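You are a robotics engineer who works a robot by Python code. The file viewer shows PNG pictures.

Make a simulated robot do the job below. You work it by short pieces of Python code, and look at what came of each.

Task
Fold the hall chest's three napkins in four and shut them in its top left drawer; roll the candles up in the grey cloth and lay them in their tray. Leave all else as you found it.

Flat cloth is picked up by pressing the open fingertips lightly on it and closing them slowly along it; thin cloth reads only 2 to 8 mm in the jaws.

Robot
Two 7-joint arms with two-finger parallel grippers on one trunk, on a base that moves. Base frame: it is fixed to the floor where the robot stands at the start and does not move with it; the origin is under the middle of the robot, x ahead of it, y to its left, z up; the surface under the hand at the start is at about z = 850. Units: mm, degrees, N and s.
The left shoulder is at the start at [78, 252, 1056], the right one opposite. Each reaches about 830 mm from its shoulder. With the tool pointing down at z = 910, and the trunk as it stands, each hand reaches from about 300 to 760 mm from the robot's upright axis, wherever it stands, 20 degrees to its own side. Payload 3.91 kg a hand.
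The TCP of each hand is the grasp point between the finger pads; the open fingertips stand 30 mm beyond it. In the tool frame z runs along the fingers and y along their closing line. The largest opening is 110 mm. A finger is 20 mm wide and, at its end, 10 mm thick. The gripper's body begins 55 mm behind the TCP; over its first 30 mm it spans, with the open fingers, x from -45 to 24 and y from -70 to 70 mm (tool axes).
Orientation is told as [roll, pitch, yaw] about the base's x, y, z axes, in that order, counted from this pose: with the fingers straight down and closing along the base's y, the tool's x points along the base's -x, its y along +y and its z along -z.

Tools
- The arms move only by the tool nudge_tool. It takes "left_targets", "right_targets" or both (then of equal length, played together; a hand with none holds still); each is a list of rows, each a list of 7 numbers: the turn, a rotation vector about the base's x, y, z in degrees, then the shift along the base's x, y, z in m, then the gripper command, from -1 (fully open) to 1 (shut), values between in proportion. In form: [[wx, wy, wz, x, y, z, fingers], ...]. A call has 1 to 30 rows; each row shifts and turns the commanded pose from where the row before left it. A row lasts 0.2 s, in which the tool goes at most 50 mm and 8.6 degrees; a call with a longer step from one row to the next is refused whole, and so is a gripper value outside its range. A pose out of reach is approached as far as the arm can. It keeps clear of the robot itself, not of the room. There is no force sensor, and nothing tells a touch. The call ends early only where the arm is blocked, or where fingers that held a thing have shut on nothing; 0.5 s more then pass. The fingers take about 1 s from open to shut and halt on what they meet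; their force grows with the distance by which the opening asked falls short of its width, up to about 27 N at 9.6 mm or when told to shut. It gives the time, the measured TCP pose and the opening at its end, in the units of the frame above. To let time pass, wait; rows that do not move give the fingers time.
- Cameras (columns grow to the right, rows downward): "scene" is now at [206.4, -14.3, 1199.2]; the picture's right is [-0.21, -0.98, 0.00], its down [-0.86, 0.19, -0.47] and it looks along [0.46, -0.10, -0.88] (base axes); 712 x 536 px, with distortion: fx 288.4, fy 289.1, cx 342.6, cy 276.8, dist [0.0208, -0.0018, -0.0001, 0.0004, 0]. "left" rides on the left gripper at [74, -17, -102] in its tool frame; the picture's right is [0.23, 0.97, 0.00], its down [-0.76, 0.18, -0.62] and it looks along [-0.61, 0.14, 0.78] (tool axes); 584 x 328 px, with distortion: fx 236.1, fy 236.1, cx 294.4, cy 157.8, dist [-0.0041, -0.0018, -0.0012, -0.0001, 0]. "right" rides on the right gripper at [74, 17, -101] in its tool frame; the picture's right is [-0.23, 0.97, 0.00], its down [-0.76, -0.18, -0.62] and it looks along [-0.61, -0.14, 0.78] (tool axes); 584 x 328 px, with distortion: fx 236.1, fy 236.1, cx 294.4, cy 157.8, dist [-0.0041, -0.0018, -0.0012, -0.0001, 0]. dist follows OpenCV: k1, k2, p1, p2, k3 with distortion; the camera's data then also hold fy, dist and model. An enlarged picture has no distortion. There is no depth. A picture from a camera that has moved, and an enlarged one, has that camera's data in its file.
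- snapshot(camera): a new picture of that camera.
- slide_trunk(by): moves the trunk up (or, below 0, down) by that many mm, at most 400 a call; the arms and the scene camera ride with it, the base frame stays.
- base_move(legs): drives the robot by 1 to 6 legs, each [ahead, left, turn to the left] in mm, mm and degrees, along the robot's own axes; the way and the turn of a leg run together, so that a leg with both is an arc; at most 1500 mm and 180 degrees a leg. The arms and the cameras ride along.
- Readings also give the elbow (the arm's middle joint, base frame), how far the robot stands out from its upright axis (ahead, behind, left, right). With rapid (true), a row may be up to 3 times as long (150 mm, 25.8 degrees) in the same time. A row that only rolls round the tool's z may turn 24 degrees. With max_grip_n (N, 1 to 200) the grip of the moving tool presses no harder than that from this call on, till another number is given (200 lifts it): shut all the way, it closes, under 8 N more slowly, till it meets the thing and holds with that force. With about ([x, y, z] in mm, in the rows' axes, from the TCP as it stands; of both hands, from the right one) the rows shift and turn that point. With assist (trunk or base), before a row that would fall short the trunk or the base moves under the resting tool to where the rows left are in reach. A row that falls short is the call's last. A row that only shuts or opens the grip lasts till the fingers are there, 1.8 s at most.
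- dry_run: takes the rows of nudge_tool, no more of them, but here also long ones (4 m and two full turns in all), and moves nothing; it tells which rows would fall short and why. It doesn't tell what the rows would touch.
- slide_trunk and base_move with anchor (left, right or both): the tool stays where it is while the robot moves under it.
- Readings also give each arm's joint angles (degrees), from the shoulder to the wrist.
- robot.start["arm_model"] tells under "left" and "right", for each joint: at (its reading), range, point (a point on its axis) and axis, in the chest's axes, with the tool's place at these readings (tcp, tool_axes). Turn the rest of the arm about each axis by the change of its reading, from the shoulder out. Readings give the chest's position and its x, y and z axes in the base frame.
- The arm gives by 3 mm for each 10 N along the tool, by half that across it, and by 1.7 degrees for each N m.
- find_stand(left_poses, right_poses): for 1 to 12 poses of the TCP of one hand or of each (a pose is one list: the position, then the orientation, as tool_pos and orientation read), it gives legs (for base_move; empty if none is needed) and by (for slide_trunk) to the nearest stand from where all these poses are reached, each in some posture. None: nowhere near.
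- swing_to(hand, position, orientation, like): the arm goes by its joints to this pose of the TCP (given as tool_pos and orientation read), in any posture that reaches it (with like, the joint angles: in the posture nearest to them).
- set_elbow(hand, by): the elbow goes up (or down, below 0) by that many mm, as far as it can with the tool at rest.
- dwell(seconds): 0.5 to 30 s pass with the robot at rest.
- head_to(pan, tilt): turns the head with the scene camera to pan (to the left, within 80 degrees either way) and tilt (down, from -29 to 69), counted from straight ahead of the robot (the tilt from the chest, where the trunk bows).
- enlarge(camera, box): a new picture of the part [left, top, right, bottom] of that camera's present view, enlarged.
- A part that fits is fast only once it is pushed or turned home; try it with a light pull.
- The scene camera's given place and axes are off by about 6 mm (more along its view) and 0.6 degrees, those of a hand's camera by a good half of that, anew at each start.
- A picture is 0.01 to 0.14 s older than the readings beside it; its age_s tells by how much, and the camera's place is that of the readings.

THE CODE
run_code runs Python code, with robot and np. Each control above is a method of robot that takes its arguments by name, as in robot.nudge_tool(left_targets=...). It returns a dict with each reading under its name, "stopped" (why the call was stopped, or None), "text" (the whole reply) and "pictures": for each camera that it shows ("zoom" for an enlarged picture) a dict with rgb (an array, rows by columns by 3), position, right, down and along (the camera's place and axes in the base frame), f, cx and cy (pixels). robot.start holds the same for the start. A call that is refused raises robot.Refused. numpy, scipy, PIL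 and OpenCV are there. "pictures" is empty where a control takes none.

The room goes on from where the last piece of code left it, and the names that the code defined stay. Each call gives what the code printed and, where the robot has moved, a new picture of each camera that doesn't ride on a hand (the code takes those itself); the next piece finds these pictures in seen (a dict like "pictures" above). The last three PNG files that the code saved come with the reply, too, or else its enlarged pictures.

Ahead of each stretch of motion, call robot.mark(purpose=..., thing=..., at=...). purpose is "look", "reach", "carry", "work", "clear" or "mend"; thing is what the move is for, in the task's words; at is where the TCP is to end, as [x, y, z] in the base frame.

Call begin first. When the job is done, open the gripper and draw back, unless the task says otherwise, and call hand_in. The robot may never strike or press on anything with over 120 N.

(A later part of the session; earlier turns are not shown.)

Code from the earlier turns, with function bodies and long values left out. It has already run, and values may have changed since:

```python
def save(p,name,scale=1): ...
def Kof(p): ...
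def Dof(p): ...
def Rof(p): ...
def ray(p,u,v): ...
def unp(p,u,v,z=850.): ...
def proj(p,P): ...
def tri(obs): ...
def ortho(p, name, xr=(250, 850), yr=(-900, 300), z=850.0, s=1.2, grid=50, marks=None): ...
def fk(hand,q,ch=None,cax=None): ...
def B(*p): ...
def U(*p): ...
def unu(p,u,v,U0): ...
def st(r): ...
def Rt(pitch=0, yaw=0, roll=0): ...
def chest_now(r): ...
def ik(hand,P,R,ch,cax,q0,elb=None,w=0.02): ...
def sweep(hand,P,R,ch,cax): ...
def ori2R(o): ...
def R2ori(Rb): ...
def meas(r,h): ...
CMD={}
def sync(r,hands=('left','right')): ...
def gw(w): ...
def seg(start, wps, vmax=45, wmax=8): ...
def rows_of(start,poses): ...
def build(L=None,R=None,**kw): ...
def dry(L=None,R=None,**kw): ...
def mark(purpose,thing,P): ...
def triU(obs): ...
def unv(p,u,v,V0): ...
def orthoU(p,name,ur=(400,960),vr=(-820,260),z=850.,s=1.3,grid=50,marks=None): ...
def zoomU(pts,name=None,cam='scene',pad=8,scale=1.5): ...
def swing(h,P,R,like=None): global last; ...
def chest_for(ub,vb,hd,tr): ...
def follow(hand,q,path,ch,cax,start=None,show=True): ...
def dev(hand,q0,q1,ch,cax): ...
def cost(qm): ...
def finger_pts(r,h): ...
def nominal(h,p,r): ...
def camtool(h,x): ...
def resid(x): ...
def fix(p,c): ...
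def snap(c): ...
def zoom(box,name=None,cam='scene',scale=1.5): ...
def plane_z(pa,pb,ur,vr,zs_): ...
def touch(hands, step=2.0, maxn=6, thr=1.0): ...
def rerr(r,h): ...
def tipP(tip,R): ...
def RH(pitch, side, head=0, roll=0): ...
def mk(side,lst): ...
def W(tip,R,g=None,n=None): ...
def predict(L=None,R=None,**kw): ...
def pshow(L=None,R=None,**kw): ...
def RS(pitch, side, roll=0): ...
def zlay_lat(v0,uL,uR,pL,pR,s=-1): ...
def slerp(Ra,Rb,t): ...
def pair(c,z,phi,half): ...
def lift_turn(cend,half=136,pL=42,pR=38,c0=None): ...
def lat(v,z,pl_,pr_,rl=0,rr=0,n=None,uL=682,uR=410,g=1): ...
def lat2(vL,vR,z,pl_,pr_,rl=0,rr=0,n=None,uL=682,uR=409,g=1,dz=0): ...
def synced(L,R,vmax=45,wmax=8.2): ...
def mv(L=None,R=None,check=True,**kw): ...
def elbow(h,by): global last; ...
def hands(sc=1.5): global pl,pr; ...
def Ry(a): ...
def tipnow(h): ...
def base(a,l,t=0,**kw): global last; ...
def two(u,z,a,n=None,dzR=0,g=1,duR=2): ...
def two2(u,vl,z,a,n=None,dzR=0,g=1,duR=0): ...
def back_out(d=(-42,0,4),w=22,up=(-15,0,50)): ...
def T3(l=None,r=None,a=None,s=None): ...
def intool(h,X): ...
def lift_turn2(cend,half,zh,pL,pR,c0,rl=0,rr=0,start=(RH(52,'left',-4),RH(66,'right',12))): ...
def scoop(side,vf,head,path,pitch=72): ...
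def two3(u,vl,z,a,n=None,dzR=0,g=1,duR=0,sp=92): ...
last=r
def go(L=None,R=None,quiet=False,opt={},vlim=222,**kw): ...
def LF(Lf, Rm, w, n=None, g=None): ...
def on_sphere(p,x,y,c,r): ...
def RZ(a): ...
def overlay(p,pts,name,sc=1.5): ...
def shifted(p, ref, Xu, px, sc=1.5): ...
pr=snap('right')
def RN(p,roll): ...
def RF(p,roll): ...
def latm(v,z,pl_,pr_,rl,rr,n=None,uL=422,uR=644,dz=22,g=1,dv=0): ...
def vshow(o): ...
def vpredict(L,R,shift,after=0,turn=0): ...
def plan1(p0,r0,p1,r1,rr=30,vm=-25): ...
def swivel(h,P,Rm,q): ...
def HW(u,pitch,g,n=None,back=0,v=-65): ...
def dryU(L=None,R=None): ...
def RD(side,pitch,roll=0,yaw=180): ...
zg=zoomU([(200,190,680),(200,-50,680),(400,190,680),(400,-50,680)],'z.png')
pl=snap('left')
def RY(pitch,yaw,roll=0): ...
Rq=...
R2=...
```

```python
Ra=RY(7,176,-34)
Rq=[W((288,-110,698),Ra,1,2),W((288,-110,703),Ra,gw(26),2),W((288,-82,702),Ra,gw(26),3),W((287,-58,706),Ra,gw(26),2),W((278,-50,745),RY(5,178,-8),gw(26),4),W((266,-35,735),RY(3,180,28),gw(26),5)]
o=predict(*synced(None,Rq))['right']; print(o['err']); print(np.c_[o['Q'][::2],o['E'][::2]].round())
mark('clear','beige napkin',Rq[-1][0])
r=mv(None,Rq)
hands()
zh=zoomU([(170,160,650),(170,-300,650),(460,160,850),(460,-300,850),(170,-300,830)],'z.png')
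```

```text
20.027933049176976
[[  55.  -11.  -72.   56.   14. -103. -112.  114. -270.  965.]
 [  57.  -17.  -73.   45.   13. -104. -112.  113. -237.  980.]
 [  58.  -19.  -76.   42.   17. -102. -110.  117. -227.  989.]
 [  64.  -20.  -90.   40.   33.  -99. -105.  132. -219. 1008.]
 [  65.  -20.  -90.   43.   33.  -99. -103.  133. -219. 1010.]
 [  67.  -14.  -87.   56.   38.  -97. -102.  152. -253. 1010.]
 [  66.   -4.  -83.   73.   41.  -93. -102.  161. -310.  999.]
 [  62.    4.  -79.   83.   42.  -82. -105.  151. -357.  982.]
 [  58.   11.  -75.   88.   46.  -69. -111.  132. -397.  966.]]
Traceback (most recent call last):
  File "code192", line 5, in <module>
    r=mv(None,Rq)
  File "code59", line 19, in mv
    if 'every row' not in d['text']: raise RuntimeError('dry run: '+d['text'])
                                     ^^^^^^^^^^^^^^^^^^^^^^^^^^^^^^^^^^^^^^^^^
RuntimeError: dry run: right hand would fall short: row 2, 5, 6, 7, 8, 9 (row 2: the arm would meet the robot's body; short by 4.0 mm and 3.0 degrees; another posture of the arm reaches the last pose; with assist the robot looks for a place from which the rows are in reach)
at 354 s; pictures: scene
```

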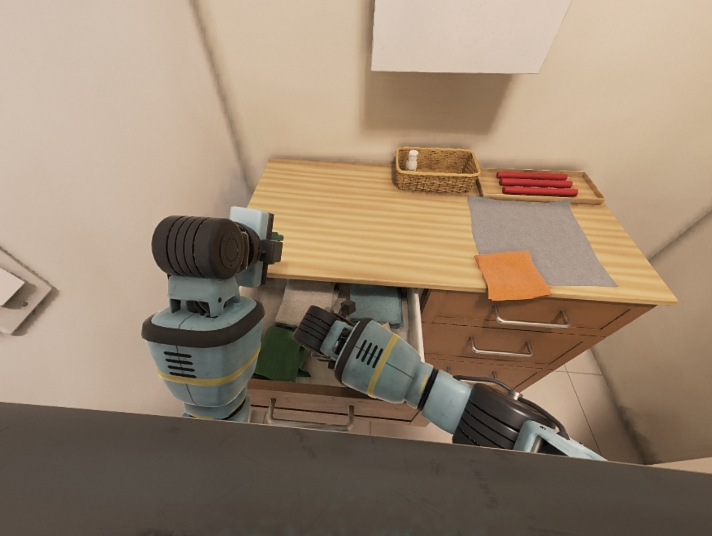

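```python
Ra=CMD['right']['R']
Rq=[W((288,-114,701),Ra,gw(26),2),W((288,-86,700),RY(7,176,-19),gw(26),3),W((287,-58,703),RY(7,176,-13),gw(26),3),W((278,-48,745),RY(5,178,2),gw(26),3),W((266,-35,735),RY(3,180,28),gw(26),4)]
o=predict(*synced(None,Rq))['right']; print(o['err']); print(np.c_[o['Q'][::2],o['E'][::2]].round())
mark('clear','beige napkin',Rq[-1][0])
r=mv(None,Rq)
hands()
zh=zoomU([(170,160,650),(170,-300,650),(460,160,850),(460,-300,850),(170,-300,830)],'z.png')
```

```text
6.793875770513142e-05
[[  53.   -6.  -70.   64.   16. -102. -112.  112. -298.  955.]
 [  54.   -7.  -70.   63.   16. -101. -112.  112. -290.  957.]
 [  54.  -10.  -69.   61.   16.  -99. -112.  111. -278.  961.]
 [  53.  -10.  -68.   62.   17.  -96. -112.  110. -275.  960.]
 [  52.   -7.  -66.   69.   19.  -95. -114.  108. -292.  954.]
 [  50.   -2.  -62.   81.   25.  -94. -116.  104. -322.  944.]
 [  46.    3.  -58.   86.   30.  -84. -121.   84. -353.  929.]
 [  41.    7.  -53.   89.   38.  -73. -129.   62. -378.  917.]]
right t 357.7 at [264.7 -48.1 761. ] err [ 0.1  1.  -0.5] rot err [-0.1  0.1  0.2] w 26.2 elbow [  62. -377.  917.] q [  41.    7.  -53.   88.   38.  -74. -129.]
at 358 s; pictures: scene, l0.png, r0.png, z.png
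```

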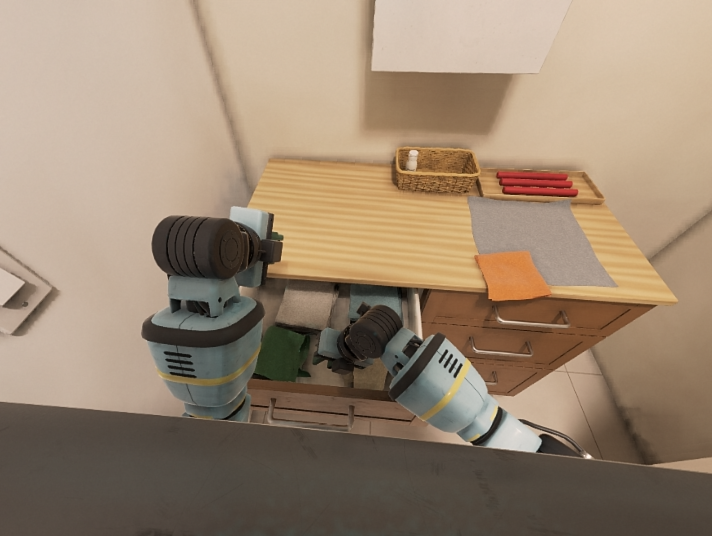

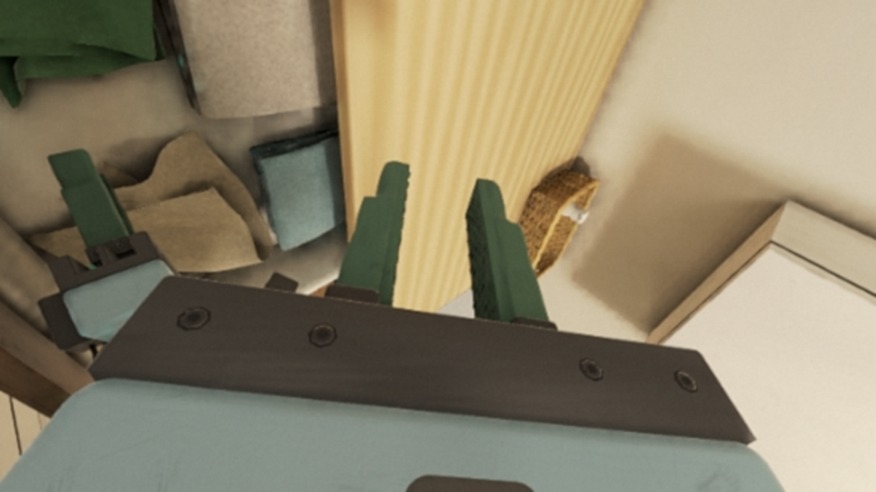

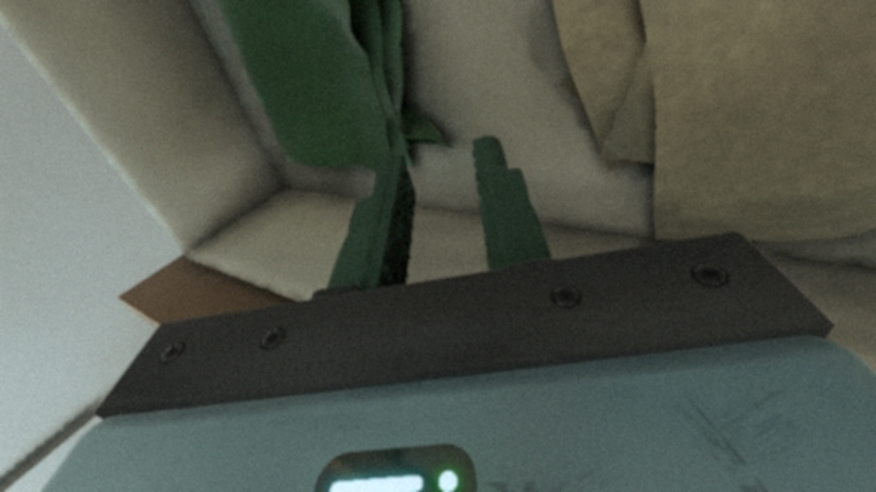

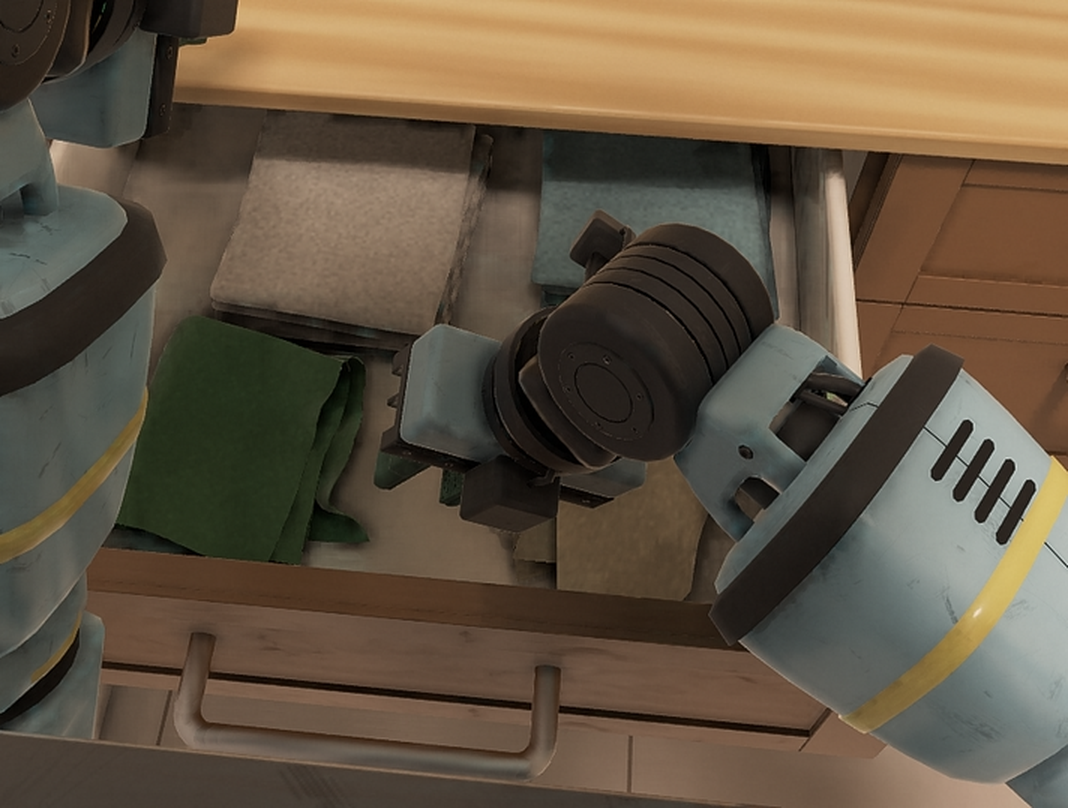

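```python
zl=zoom((10,70,210,200),'zl.png','left'); zr=zoom((330,0,560,170),'zr.png','right'); zr2=zoom((160,0,330,130),'zr2.png','right')
```

```text
at 358 s; pictures: zl.png, zr.png, zr2.png
```

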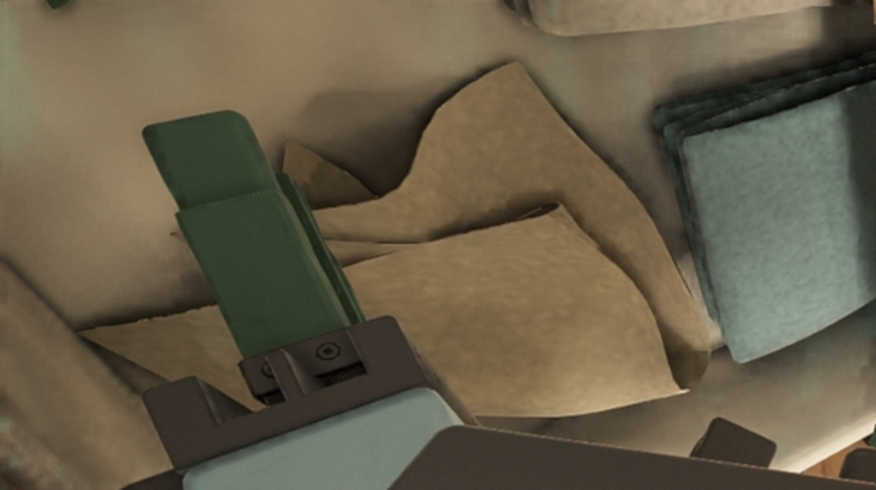

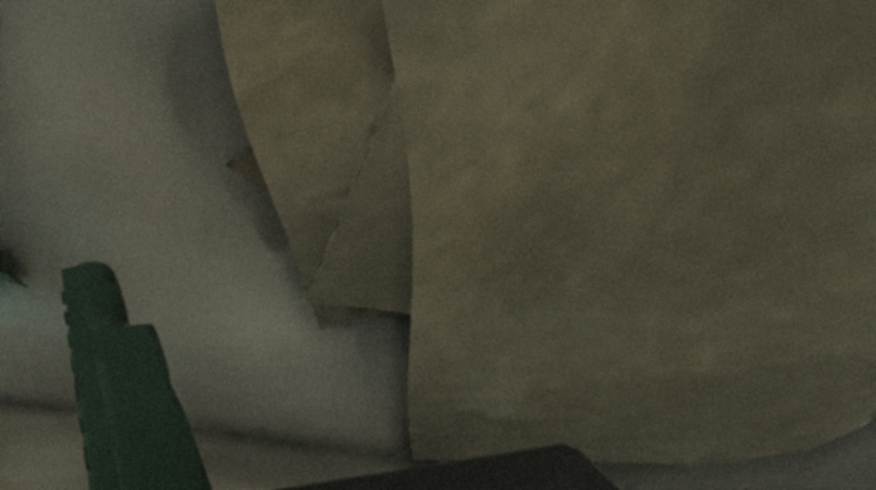

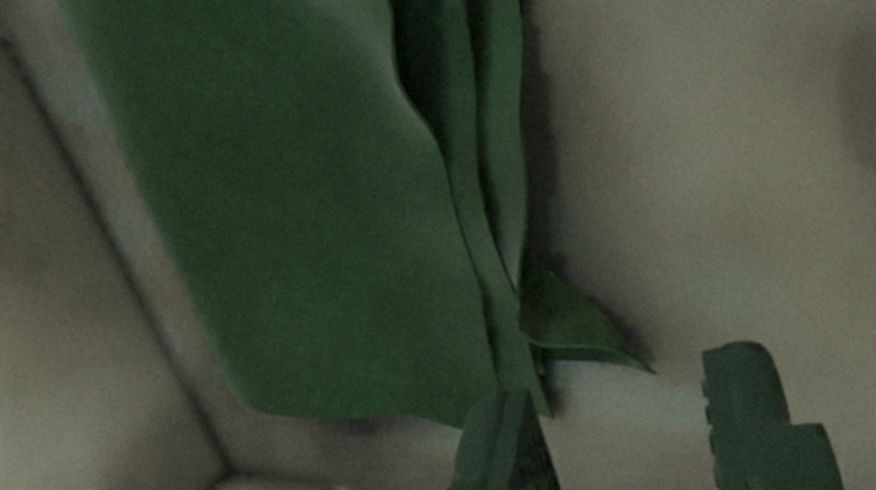

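```python
for nm,a,b in [('top near',(75,333),(412,462)),('2nd/3rd near',(172,234),(320,328)),('4th?',(290,140),(226,163))]:
    print(nm,triU([(zl,a[0]/1.5,a[1]/1.5),(zr,b[0]/1.5,b[1]/1.5)]))
for nm,px in [('lower far',(515,63)),('upper far',(558,205)),('crease far',(690,392)),('crease far low',(708,350)),('hump',(440,105)),('dip',(385,193))]:
    print(nm,[U(unp(zl,px[0]/1.5,px[1]/1.5,z_)).round() for z_ in (678,700,720)])
print('scene near',[U(unp(zh,x/1.5,y/1.5,z_)).round() for x,y,z_ in [(514,560,680),(556,585,690),(692,595,690),(700,500,695)]])
print('green X',triU([(zg,787/1.5,548/1.5),(zr2,655/1.5,372/1.5)]))
print('green 2nd',[U(unp(zr2,552/1.5,417/1.5,z_)).round() for z_ in (676,686,696)],'crease near',[U(unp(zr2,245/1.5,405/1.5,z_)).round() for z_ in (680,690)])
print(U(zl['position']).round(),U(zr['position']).round())
```

```text
top near (array([ 201.6, -112.7,  676.3]), array([2.5, 2.5]))
2nd/3rd near (array([238.6, -87.7, 674. ]), array([2.7, 2.7]))
4th? (array([280.9, -64.5, 673.2]), array([3.3, 3.3]))
lower far [array([359., -52., 678.]), array([356., -40., 700.]), array([352., -30., 720.])]
upper far [array([ 354., -119.,  678.]), array([ 351., -104.,  700.]), array([348., -90., 720.])]
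crease far [array([ 381., -265.,  678.]), array([ 376., -241.,  700.]), array([ 371., -220.,  720.])]
crease far low [array([ 397., -240.,  678.]), array([ 391., -218.,  700.]), array([ 386., -197.,  720.])]
hump [array([330., -61., 678.]), array([328., -49., 700.]), array([326., -38., 720.])]
dip [array([301., -91., 678.]), array([300., -77., 700.]), array([300., -65., 720.])]
scene near [array([250., -85., 680.]), array([ 236., -108.,  690.]), array([ 237., -180.,  690.]), array([ 287., -184.,  695.])]
green X (array([250.9,  -7.7, 683.2]), array([2.8, 2.8]))
green 2nd [array([233.,  27., 676.]), array([239.,  19., 686.]), array([244.,  11., 696.])] crease near [array([233., 146., 680.]), array([239., 130., 690.])]
[ 294.  147. 1064.] [ 327. -110.  843.]
at 358 s; pictures: none, as the robot has not moved
```

```python
def dense(poly,n=20):
    poly=np.array(poly,float); return np.concatenate([np.linspace(poly[i],poly[i+1],n,endpoint=False) for i in range(len(poly)-1)]+[poly[-1:]])
def curve3(pa,polya,pb,polyb,sc=1.5):
    Bp=dense(polyb); out=[]
    for x,y in polya:
        best=min((tri([(pa,x/sc,y/sc),(pb,q[0]/sc,q[1]/sc)]) for q in Bp),key=lambda t:t[1][0])
        out.append(np.r_[U(best[0]),best[1][0]])
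    return np.array(out).round(1)
P,Rm=meas(last,'right'); w=last['right_gripper_width']
pts=np.array([P+Rm@np.array([x,s*(w/2+y),30]) for s in(-1,1) for x in(-10,10) for y in (0,10)])
zt=zoomU([(220,120,680),(220,-60,680),(380,120,680),(380,-60,680)],None,pad=4); overlay(zt,pts,'z.png')
```

```text
at 358 s; pictures: z.png
```

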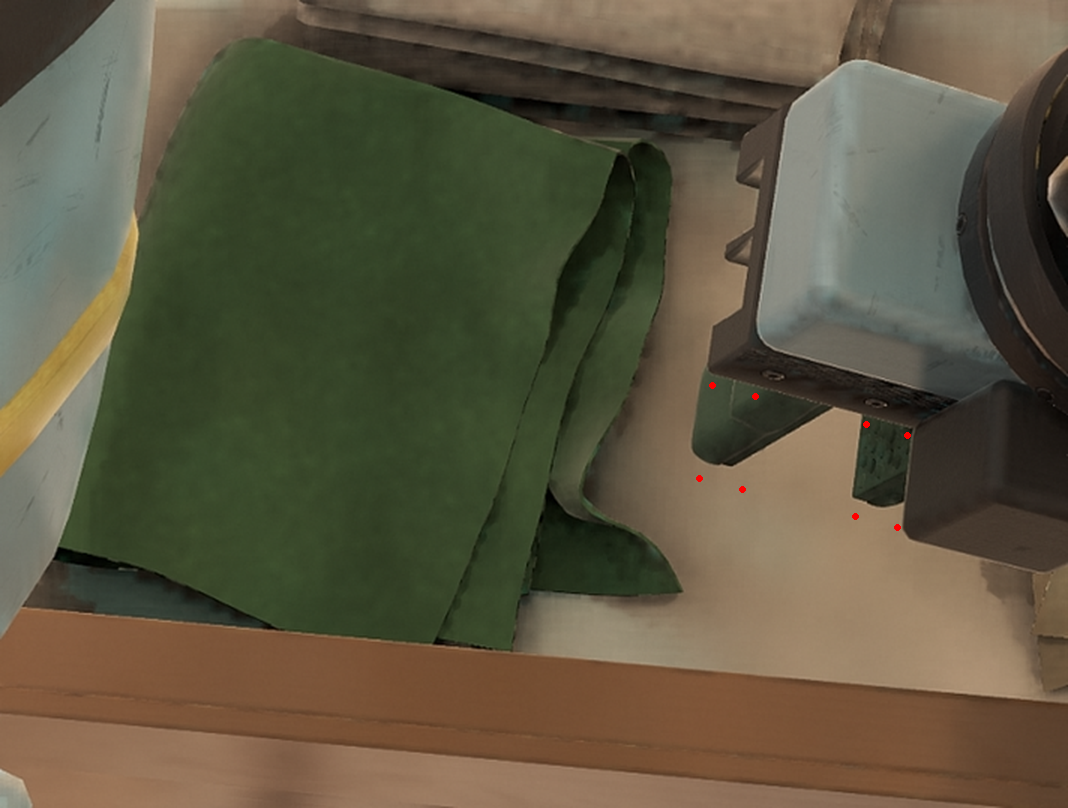

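```python
cand=[P+Rm@np.array([-10,s*w/2,30]) for s in (-1,1)]; rt=min(cand,key=lambda x:x[1])
zt2,off=shifted(zt,zt,rt,(853,497)); print(off)
E1s=[(612,170),(590,225),(560,280),(550,335),(525,410),(500,490),(470,565),(440,635)]
E2s=[(634,180),(625,250),(600,320),(570,385),(552,460),(540,530),(520,600),(512,645)]
E4s=[(670,200),(662,290),(635,380),(600,445),(582,490),(600,515),(645,535),(682,592)]
E1r=[(392,0),(398,80),(438,150),(455,210),(482,290),(497,385)]
E2r=[(468,0),(476,130),(490,240),(518,300),(522,330),(540,380),(552,417)]
E4r=[(520,0),(523,130),(527,210),(520,290),(525,335),(560,346),(620,352),(655,372)]
for n,a,b in [('1st',E1s,E1r),('2nd',E2s,E2r),('4th',E4s,E4r)]: print(n); print(curve3(zt2,a,zr2,b))
```

```text
[-3.7 -0.9 -1.4]
1st
[[331.3  18.7 705.4   6.5]
 [327.9  26.8 691.5   1.8]
 [317.6  33.5 685.9   0.1]
 [305.   33.9 683.5   0.1]
 [288.9  37.6 677.3   0.1]
 [270.7  40.4 673.6   0.1]
 [253.8  44.4 671.1   0.1]
 [238.2  48.5 669.3   0. ]]
2nd
[[330.6  12.  697.5   9.6]
 [325.8  18.4 681.5   3. ]
 [313.7  24.6 673.8   0. ]
 [296.6  28.6 674.8   0.1]
 [277.3  29.1 678.    0.1]
 [262.2  29.5 674.2   0. ]
 [246.5  31.3 672.5   0.1]
 [236.9  31.5 671.2   0. ]]
4th
[[328.3   3.1 694.6   9.2]
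 [322.2  10.6 673.1   0.8]
 [297.4  12.8 679.3   0.1]
 [281.9  18.7 677.4   0. ]
 [268.4  19.7 684.6   0. ]
 [260.9  13.6 691.    0. ]
 [257.9   3.1 689.3   0.1]
 [249.4  -5.7 679.3   0.1]]
at 358 s; pictures: none, as the robot has not moved
```

```python
for z_ in (668,672,676): print(z_,[U(unp(zr,x/1.5,y/1.5,z_)).round(1) for x,y in [(226,163),(250,147),(252,180),(320,328),(412,462),(290,445)]])
zt3=zoomU([(220,-30,680),(220,-130,680),(330,-30,680),(330,-130,680)],'z.png',pad=4)
def RFing(c,Rm,w,n=None,sx=1,side=-1):
    # waypoint by the outer tip corner of one finger (side -1: the one toward -v), on the tool's +x (sx=1) or -x side
    y=Rm[:,1]*np.sign(Rm[1,1])*side
    return W(np.array(c,float)-y*(w/2+9)-Rm[:,0]*9*sx,Rm,gw(w),n)
Rd=RY(-17,180,12)
Rq=[RFing((283,-74,705),Rd,30,4),RFing((284,-77,680),Rd,30,2),RFing((284,-77,674),Rd,30,1),RFing((255,-69,674),Rd,30,4),RFing((229,-66,674),Rd,30,4)]
o=predict(*synced(None,Rq))['right']; print(o['err']); print(np.c_[o['Q'][::2],o['E'][::2]].round()); print(dryU(None,Rq))
P_=Rq[-1][0]; print('box corners',[(P_+Rd@np.array([-45,y,z_])).round() for y in(-25,25) for z_ in (-55,-100)],'rail',[(P_+Rd@np.array([-24,y,-55])).round() for y in(-70,70)])
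```

```text
668 [array([276.2, -64. , 668. ]), array([279.5, -69.6, 668. ]), array([271.8, -70.2, 668. ]), array([232.7, -88. , 668. ]), array([ 192.6, -114.3,  668. ]), array([192.9, -82.3, 668. ])]
672 [array([277.3, -65. , 672. ]), array([280.5, -70.5, 672. ]), array([273. , -71.1, 672. ]), array([234.9, -88.5, 672. ]), array([ 195.7, -114.2,  672. ]), array([196. , -82.9, 672. ])]
676 [array([278.5, -66.1, 676. ]), array([281.6, -71.4, 676. ]), array([274.3, -72. , 676. ]), array([237., -89., 676.]), array([ 198.7, -114.1,  676. ]), array([199. , -83.6, 676. ])]
6.444008542017854e-05
[[  44.    5.  -53.   83.   40.  -78. -129.   77. -364.  924.]
 [  50.   -1.  -53.   69.   45.  -87. -130.  107. -331.  945.]
 [  53.   -5.  -53.   57.   46.  -88. -133.  120. -309.  959.]
 [  53.   -6.  -53.   53.   46.  -85. -135.  119. -303.  960.]
 [  51.   -5.  -54.   57.   45.  -86. -133.  111. -308.  952.]
 [  50.   -4.  -55.   61.   44.  -86. -131.  102. -311.  945.]
 [  48.   -4.  -55.   64.   44.  -87. -129.   95. -316.  939.]
 [  46.   -3.  -56.   67.   43.  -88. -128.   87. -321.  933.]]
every row is in reach
box corners [array([205., -36., 779.]), array([218., -45., 821.]), array([202., -85., 769.]), array([214., -94., 811.])] rail [array([227.,   8., 782.]), array([ 219., -129.,  754.])]
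at 358 s; pictures: scene, z.png
```

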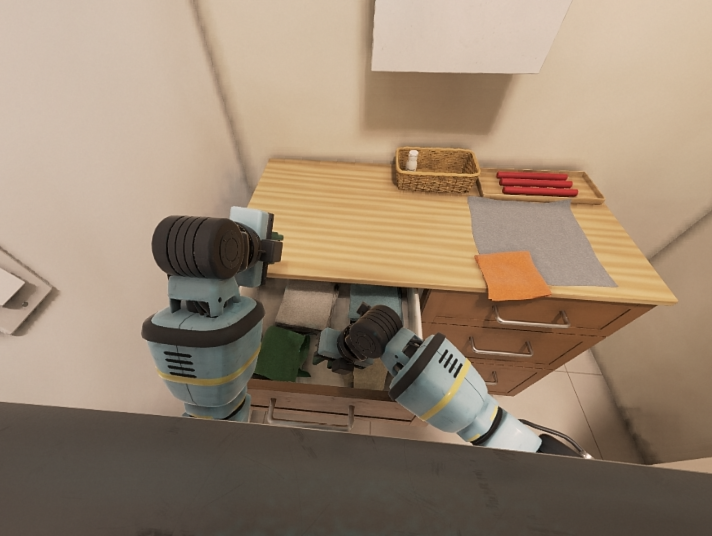

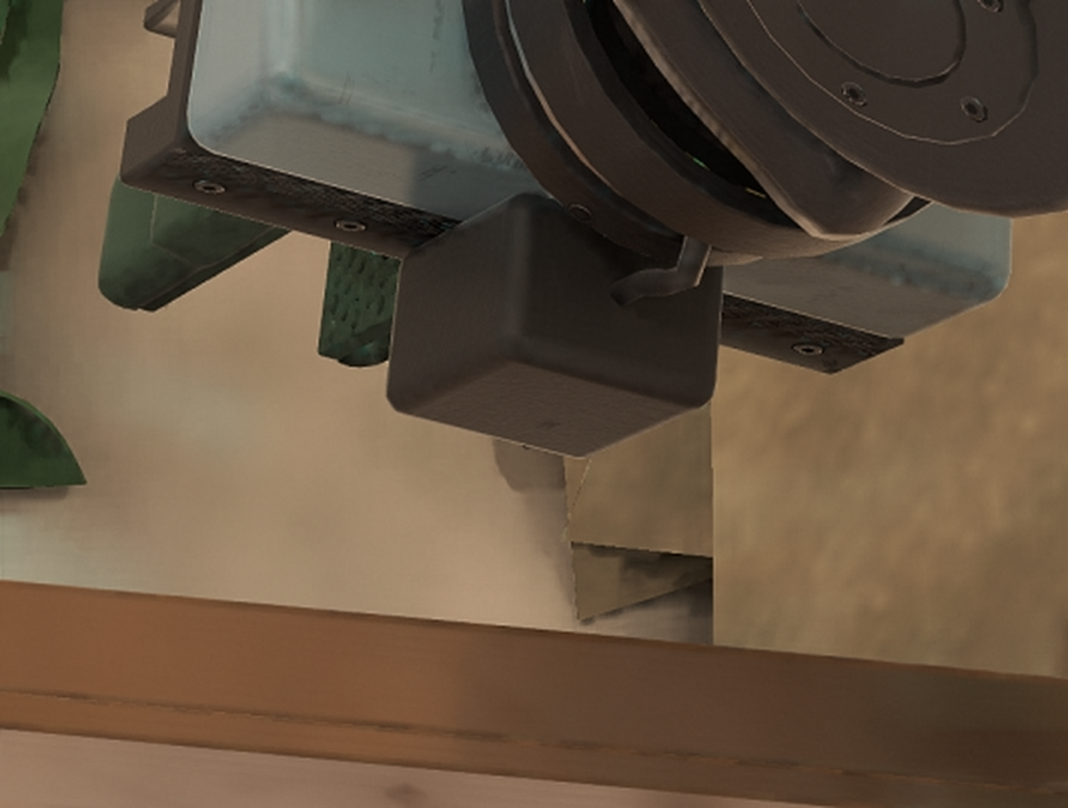

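```python
Rd=RY(-17,180,7)
mark('mend','beige napkin',RFing((278,-74,675),Rd,30)[0])
r=mv(None,[RFing((277,-66,706),Rd,30,4),RFing((278,-70,688),Rd,30,2),RFing((278,-74,679),Rd,30,2)])
zr=zoom((220,20,400,140),'zr.png','right')
```

```text
right t 359.8 at [278.5 -52.9 712.1] err [-0.5  0.9 -0.8] rot err [ 0.  0. -0.] w 29.4 elbow [ 123. -289.  966.] q [  55.   -8.  -56.   51.   44.  -88. -133.]
at 360 s; pictures: scene, zr.png
```

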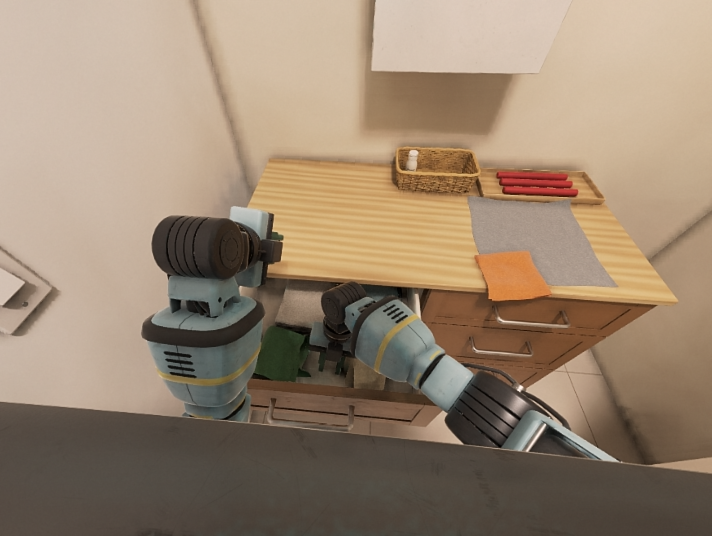

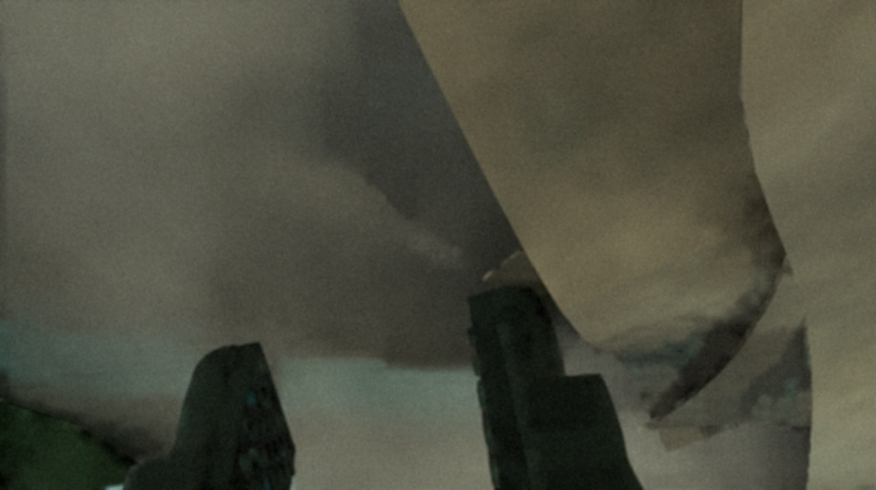

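```python
for z_ in (670,675,680): print(z_,[U(unp(zr,x/1.5,y/1.5,z_)).round(1) for x,y in [(483,277),(520,252),(535,285),(530,290),(470,295)]])
P,Rm=meas(last,'right'); y=Rm[:,1]*np.sign(Rm[1,1]); print([(P+Rm[:,2]*30+Rm[:,0]*10-y*d).round(1) for d in (14.7,24.7)])
zs=zoomU([(240,-30,680),(240,-110,680),(320,-30,680),(320,-110,680)],'z.png',pad=3)
```

```text
670 [array([273.2, -66.9, 670. ]), array([276.6, -72.8, 670. ]), array([270.1, -74.2, 670. ]), array([269.3, -73.4, 670. ]), array([270.2, -64.4, 670. ])]
675 [array([277.4, -67.6, 675. ]), array([280.7, -73.3, 675. ]), array([274.5, -74.6, 675. ]), array([273.7, -73.8, 675. ]), array([274.6, -65.2, 675. ])]
680 [array([281.7, -68.3, 680. ]), array([284.8, -73.7, 680. ]), array([278.9, -74.9, 680. ]), array([278.1, -74.2, 680. ]), array([278.9, -66. , 680. ])]
[array([278.8, -63.8, 679. ]), array([278.5, -73.8, 677.8])]
at 360 s; pictures: z.png
```

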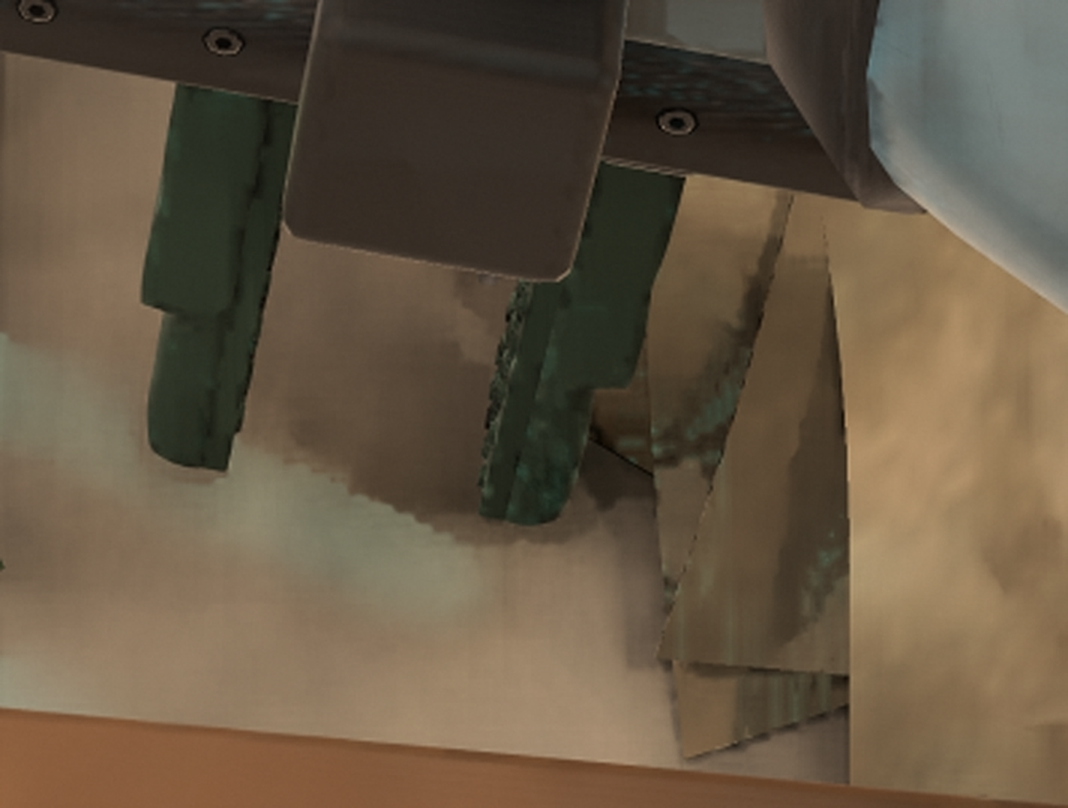

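```python
r=mv(None,[RFing((278,-78,677),Rd,30,1)])
touch(['right'],step=2.0,maxn=5,thr=1.0)
P0=CMD['right']['P'].copy()
zr=zoom((220,20,400,140),'zr.png','right')
```

```text
right t 360.6 at [279.  -56.3 711.9] err [0.  1.6 1. ] rot err [ 0.1 -0.1  0.1] w 29.0 elbow [ 123. -292.  965.] q [  55.   -8.  -56.   52.   44.  -88. -133.]
right cmd 708.9 z 711.8 lag 1.9
at 361 s; pictures: scene, zr.png
```

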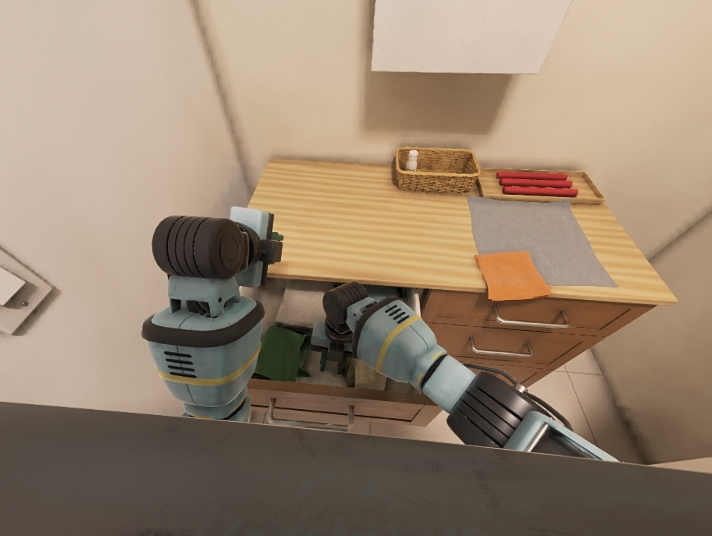

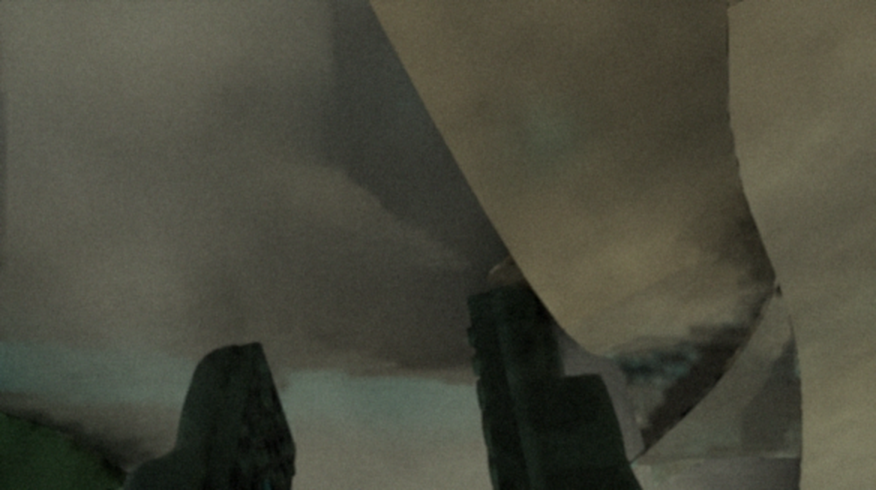

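```python
P1=np.array([P0[0],P0[1],710.5])
mark('mend','beige napkin',P1+[-48,13,0])
r=mv(None,[(P1+[-6,3,0],Rd,gw(30),1),(P1+[-26,9,0],Rd,gw(30),3),(P1+[-46,13,0],Rd,gw(30),3)])
pr=snap('right'); save(pr,'r0.png',1.5)
zs=zoomU([(200,-10,680),(200,-130,680),(340,-10,680),(340,-130,680)],'z.png',pad=3)
zl=zoom((10,70,210,200),'zl.png','left')
```

```text
right t 362.9 at [233.3 -44.5 711.6] err [0.4 0.3 1.1] rot err [-0.2 -0.4  0.1] w 29.0 elbow [  98. -304.  943.] q [  49.   -5.  -59.   63.   42.  -90. -126.]
at 363 s; pictures: scene, r0.png, z.png, zl.png
```

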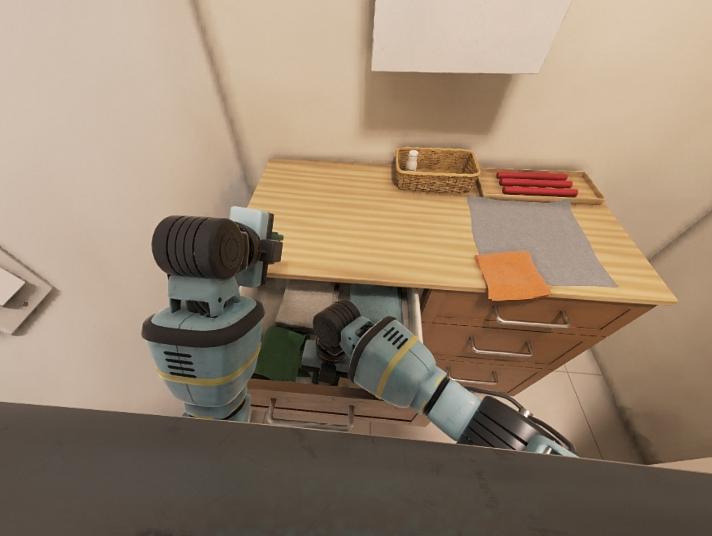

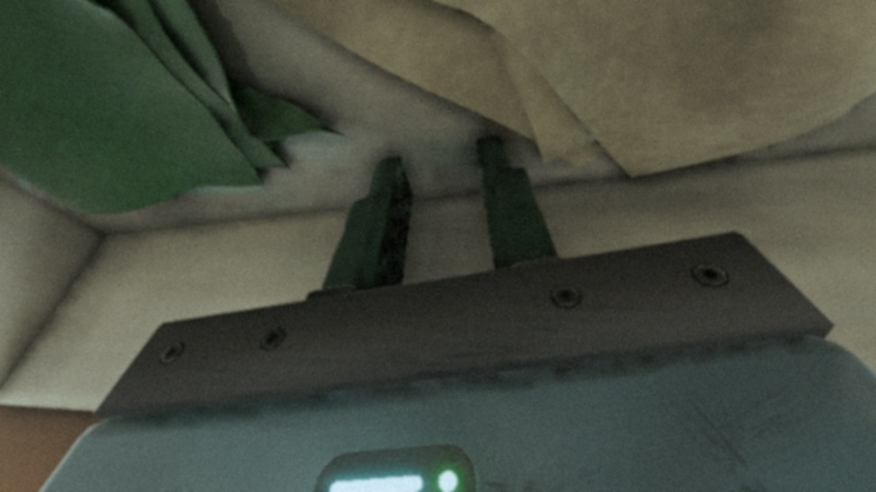

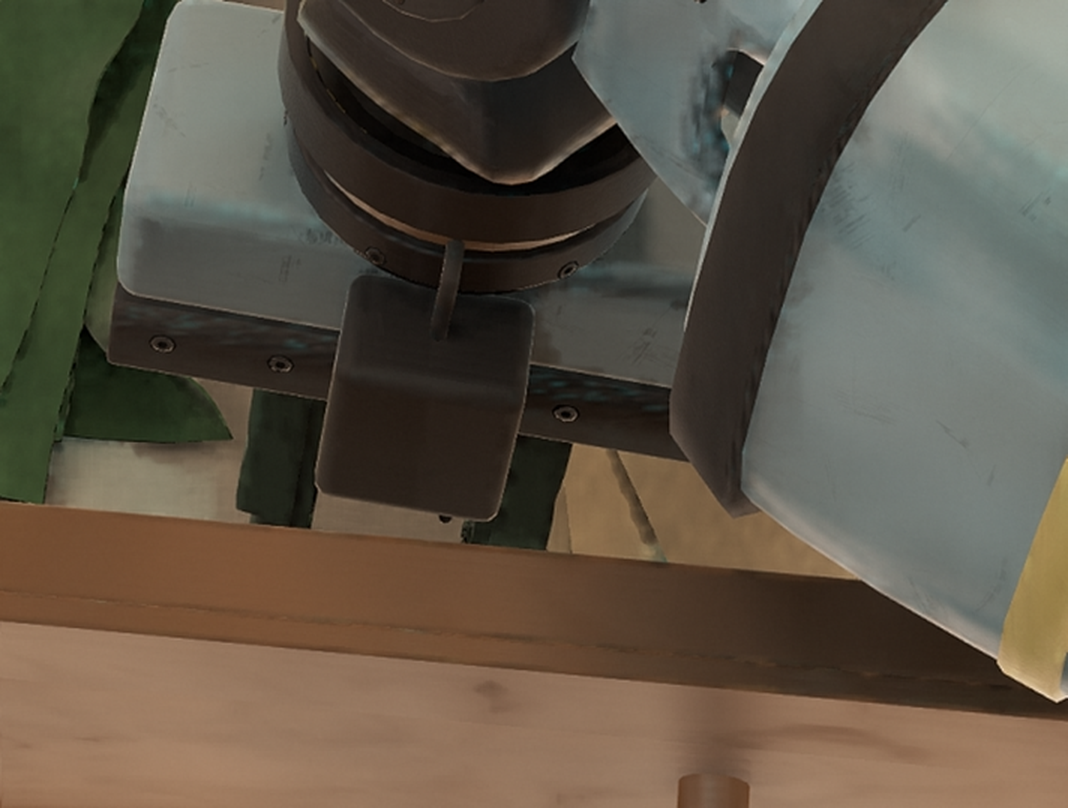

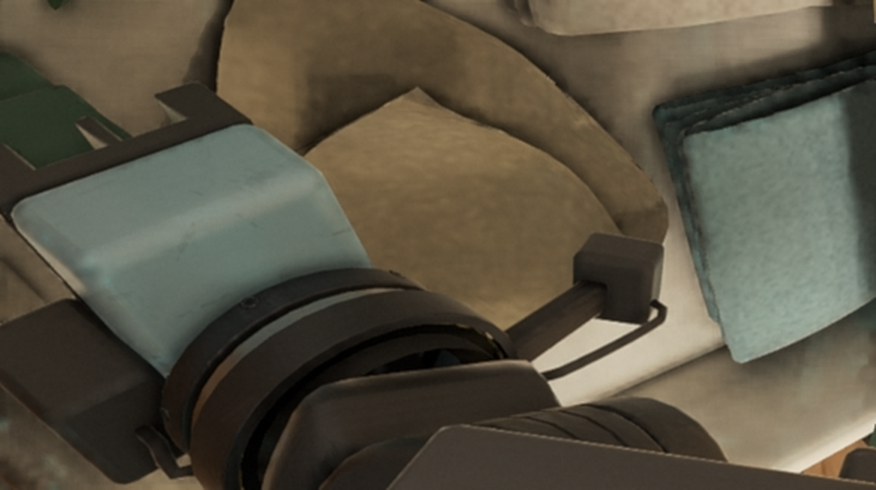

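```python
RO=RH(72,'right',14)
Rq=[(CMD['right']['P']+[6,2,30],Rd,gw(30),2),W((255,-70,790),RY(0,172,8),gw(30),3),W((290,-200,880),RY(22,140,4),gw(50),5),W((335,-350,900),RY(48,104,2),gw(75),5),W((366,-432,862),RO,gw(96),5)]
o=predict(*synced(None,Rq))['right']; print(o['err']); print(np.c_[o['Q'][::2],o['E'][::2]].round())
mark('reach','orange napkin',Rq[-1][0])
r=mv(None,Rq)
pr=snap('right'); save(pr,'r0.png',1.5)
zs=zoomU([(200,40,680),(200,-250,680),(410,40,680),(410,-250,680)],'z.png',pad=3)
zl=zoom((0,40,220,220),'zl.png','left')
```

```text
7.457693955906247e-05
[[  50.   -5.  -58.   65.   42.  -92. -125.  100. -306.  945.]
 [  49.   -1.  -57.   78.   40.  -97. -118.  101. -328.  942.]
 [  49.    4.  -57.   95.   33. -101. -109.  100. -358.  939.]
 [  46.   11.  -52.  108.   28. -104.  -99.   86. -399.  932.]
 [  43.   16.  -48.  119.   22. -107.  -90.   73. -431.  931.]
 [  39.   22.  -42.  127.   17. -104.  -84.   50. -466.  929.]
 [  31.   28.  -34.  131.   13.  -94.  -78.    9. -503.  928.]
 [  23.   32.  -25.  133.    9.  -83.  -71.  -34. -527.  930.]
 [  13.   36.  -17.  131.    8.  -66.  -67.  -78. -548.  937.]
 [   5.   39.  -10.  124.   10.  -41.  -66. -115. -566.  952.]
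 [   1.   41.   -8.  114.   13.  -18.  -66. -129. -577.  962.]]
right t 367.6 at [ 337.9 -438.2  870.1] err [-0.4  0.7 -1.2] rot err [ 0.2 -0.  -0.1] w 96.2 elbow [-128. -578.  964.] q [  2.  42.  -8. 114.  11. -18. -63.]
at 368 s; pictures: scene, r0.png, z.png, zl.png
```

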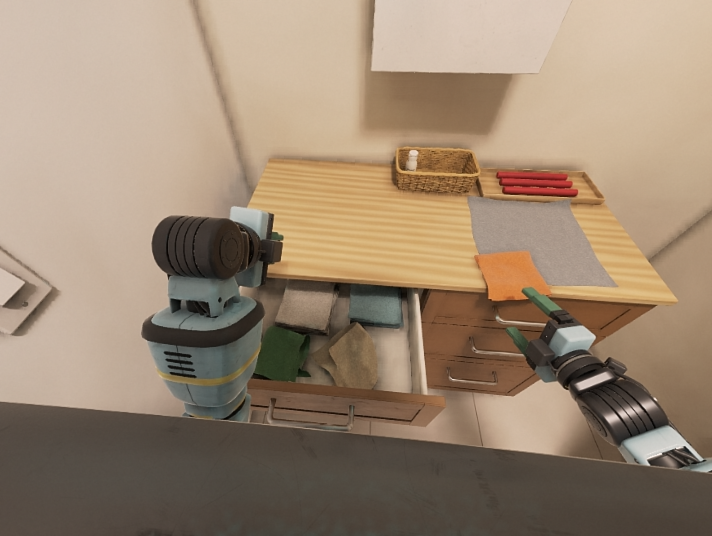

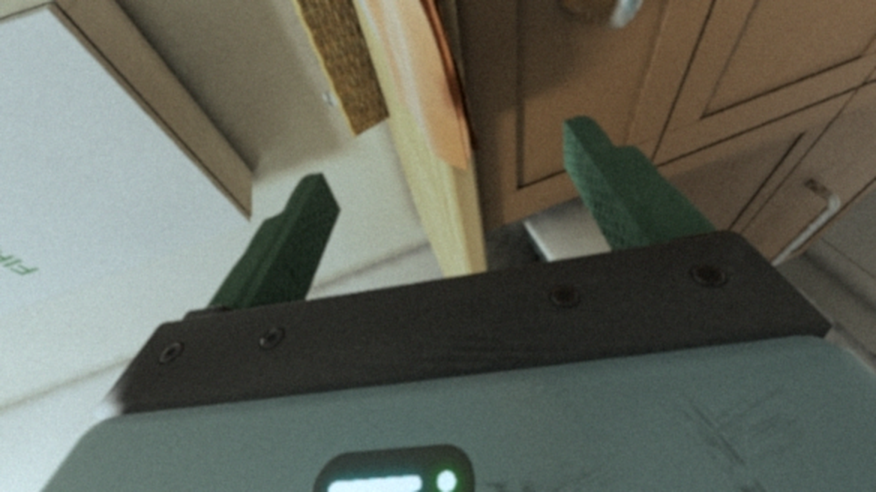

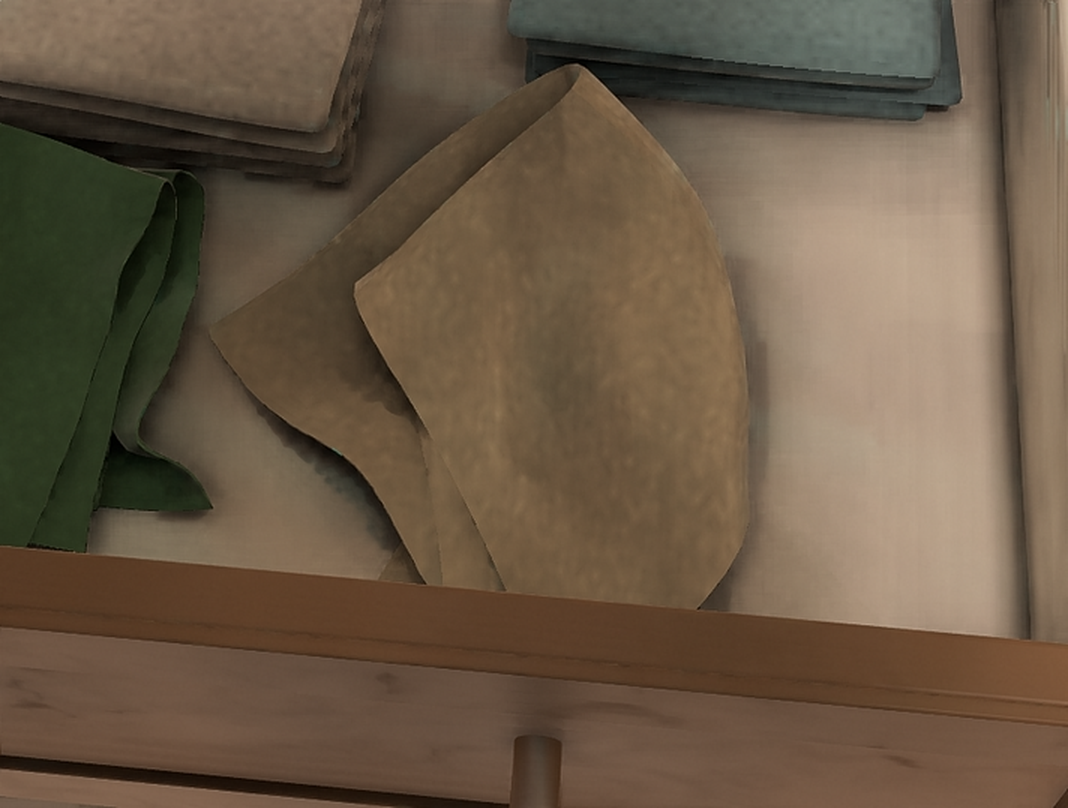

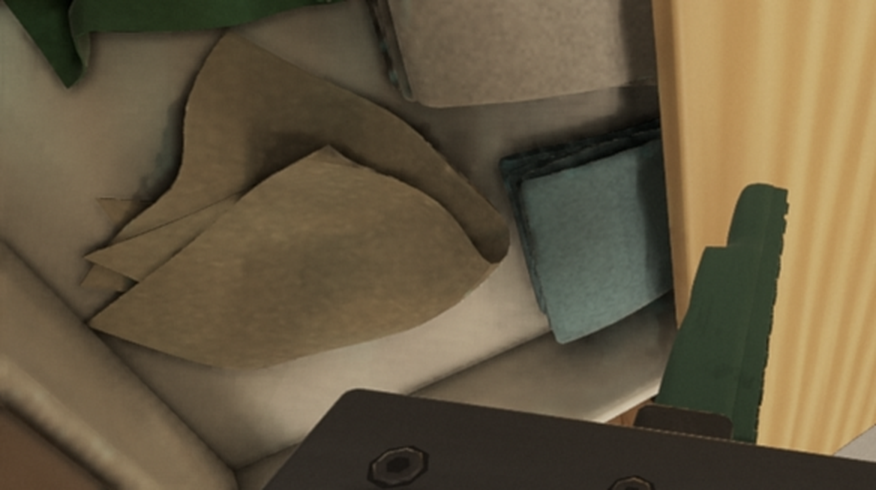

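```python
for nm,a,b in [('lower far',(210,330),(228,30)),('upper far',(356,287),(328,147)),('crease far',(577,65),(500,262)),('1/2 split',(420,420),(238,198)),('4th',(378,581),(97,199))]:
    print(nm,triU([(zs,a[0]/1.5,a[1]/1.5),(zl,b[0]/1.5,b[1]/1.5)]))
print('upper edge');print(curve3(zs,[(370,335),(395,378),(420,420),(450,480),(480,540),(505,588)],zl,[(328,147),(280,172),(238,198),(190,240),(140,280),(88,323)]))
print('2nd');print(curve3(zs,[(427,470),(435,520),(442,580)],zl,[(238,198),(160,228),(85,258)]))
print('lower edge');print(curve3(zs,[(245,385),(290,430),(340,458),(380,505),(420,575)],zl,[(228,30),(195,85),(184,130),(180,180),(140,215),(110,245)]))
print([U(unp(zl,x/1.5,y/1.5,z_)).round() for x,y,z_ in [(85,258,695),(80,287,678),(88,323,685),(255,367,690)]],[U(unp(zs,x/1.5,y/1.5,z_)).round() for x,y,z_ in [(745,340,695),(748,540,690)]])
```

```text
lower far (array([311.4,   6.2, 672.5]), array([0.6, 0.6]))
upper far (array([321.8, -41.9, 697.1]), array([2.1, 2.1]))
crease far (array([ 371.2, -104. ,  751.1]), array([2.4, 2.4]))
1/2 split (array([282.2, -64. , 686.9]), array([1.1, 1.1]))
4th (array([237.7, -55.7, 672.9]), array([1., 1.]))
upper edge
[[303.2 -47.4 700.5   0.1]
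 [294.2 -55.9 691.    0.1]
 [285.1 -64.4 682.1   0. ]
 [268.3 -75.1 679.2   0.1]
 [251.7 -85.6 677.4   0.1]
 [239.8 -94.2 673.2   0. ]]
2nd
[[269.8 -67.9 681.8   0.1]
 [256.6 -71.8 677.9   0.2]
 [238.9 -75.4 677.5   0.2]]
lower edge
[[285.1 -11.3 698.1   0. ]
 [259.8 -30.5 732.4   0. ]
 [271.1 -41.3 682.3   0. ]
 [281.5 -50.3 613.2   0. ]
 [239.9 -68.8 677.7   0. ]]
[array([224., -68., 695.]), array([212., -91., 678.]), array([ 207., -106.,  685.]), array([ 246., -161.,  690.])] [array([ 314., -162.,  695.]), array([ 255., -165.,  690.])]
at 368 s; pictures: none, as the robot has not moved
```

```python
RAr=RH(42,'left',-66)
hd=np.array([np.cos(np.radians(-66)),np.sin(np.radians(-66)),0])
Lq=[W((340,40,900),slerp(CMD['left']['R'],RAr,0.45),gw(36),4),W((285,10,790),slerp(CMD['left']['R'],RAr,0.85),gw(36),4),LF((263,2,712),RAr,36,3)]
o=predict(*synced(Lq,None))['left']; print(o['err']); print(np.c_[o['Q'],o['E']].round()); print(dryU(Lq,None))
def hull_pts(P,Rm,side):
    pts=[[x,y,z] for x in(-24,24) for y in(-72,72) for z in(-55,-100)]+[[-45,y,z] for y in(-22,22) for z in(-55,-100)]+[[74+dx,(-17 if side=='left' else 17)+dy,-102+dz] for dx in(-22,22) for dy in(-22,22) for dz in (-25,5)]
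    return np.array([P+Rm@np.array(p) for p in pts])
for w in Lq[1:]:
    H=hull_pts(w[0],w[1],'left'); low=H[H[:,2]<830]; print('min u below 830',low[:,0].min().round() if len(low) else None,'min z',H[:,2].min().round(),'max u',H[:,0].max().round())
```

```text
3.974623870553352e-05
[[  29.   -8.   -6.  129.    1.  -97. -100.    9.   95.  899.]
 [  26.   -6.   -5.  129.    7.  -95. -104.   -9.  107.  892.]
 [  23.   -3.   -4.  128.   14.  -93. -109.  -26.  120.  888.]
 [  21.   -1.   -3.  127.   20.  -91. -114.  -41.  134.  884.]
 [  17.    0.   -3.  125.   25.  -88. -120.  -59.  144.  882.]
 [  15.    2.   -4.  122.   29.  -85. -125.  -74.  154.  881.]
 [  13.    4.   -4.  119.   33.  -82. -131.  -86.  163.  881.]
 [  11.    6.   -6.  115.   37.  -80. -137.  -94.  172.  882.]
 [  11.    6.   -7.  112.   38.  -77. -141.  -96.  174.  882.]
 [  11.    6.   -8.  108.   39.  -75. -145.  -97.  175.  882.]
 [  11.    7.   -9.  104.   41.  -73. -149.  -96.  176.  882.]]
every row is in reach
min u below 830 205.0 min z 804.0 max u 321.0
min u below 830 185.0 min z 739.0 max u 323.0
at 368 s; pictures: scene
```

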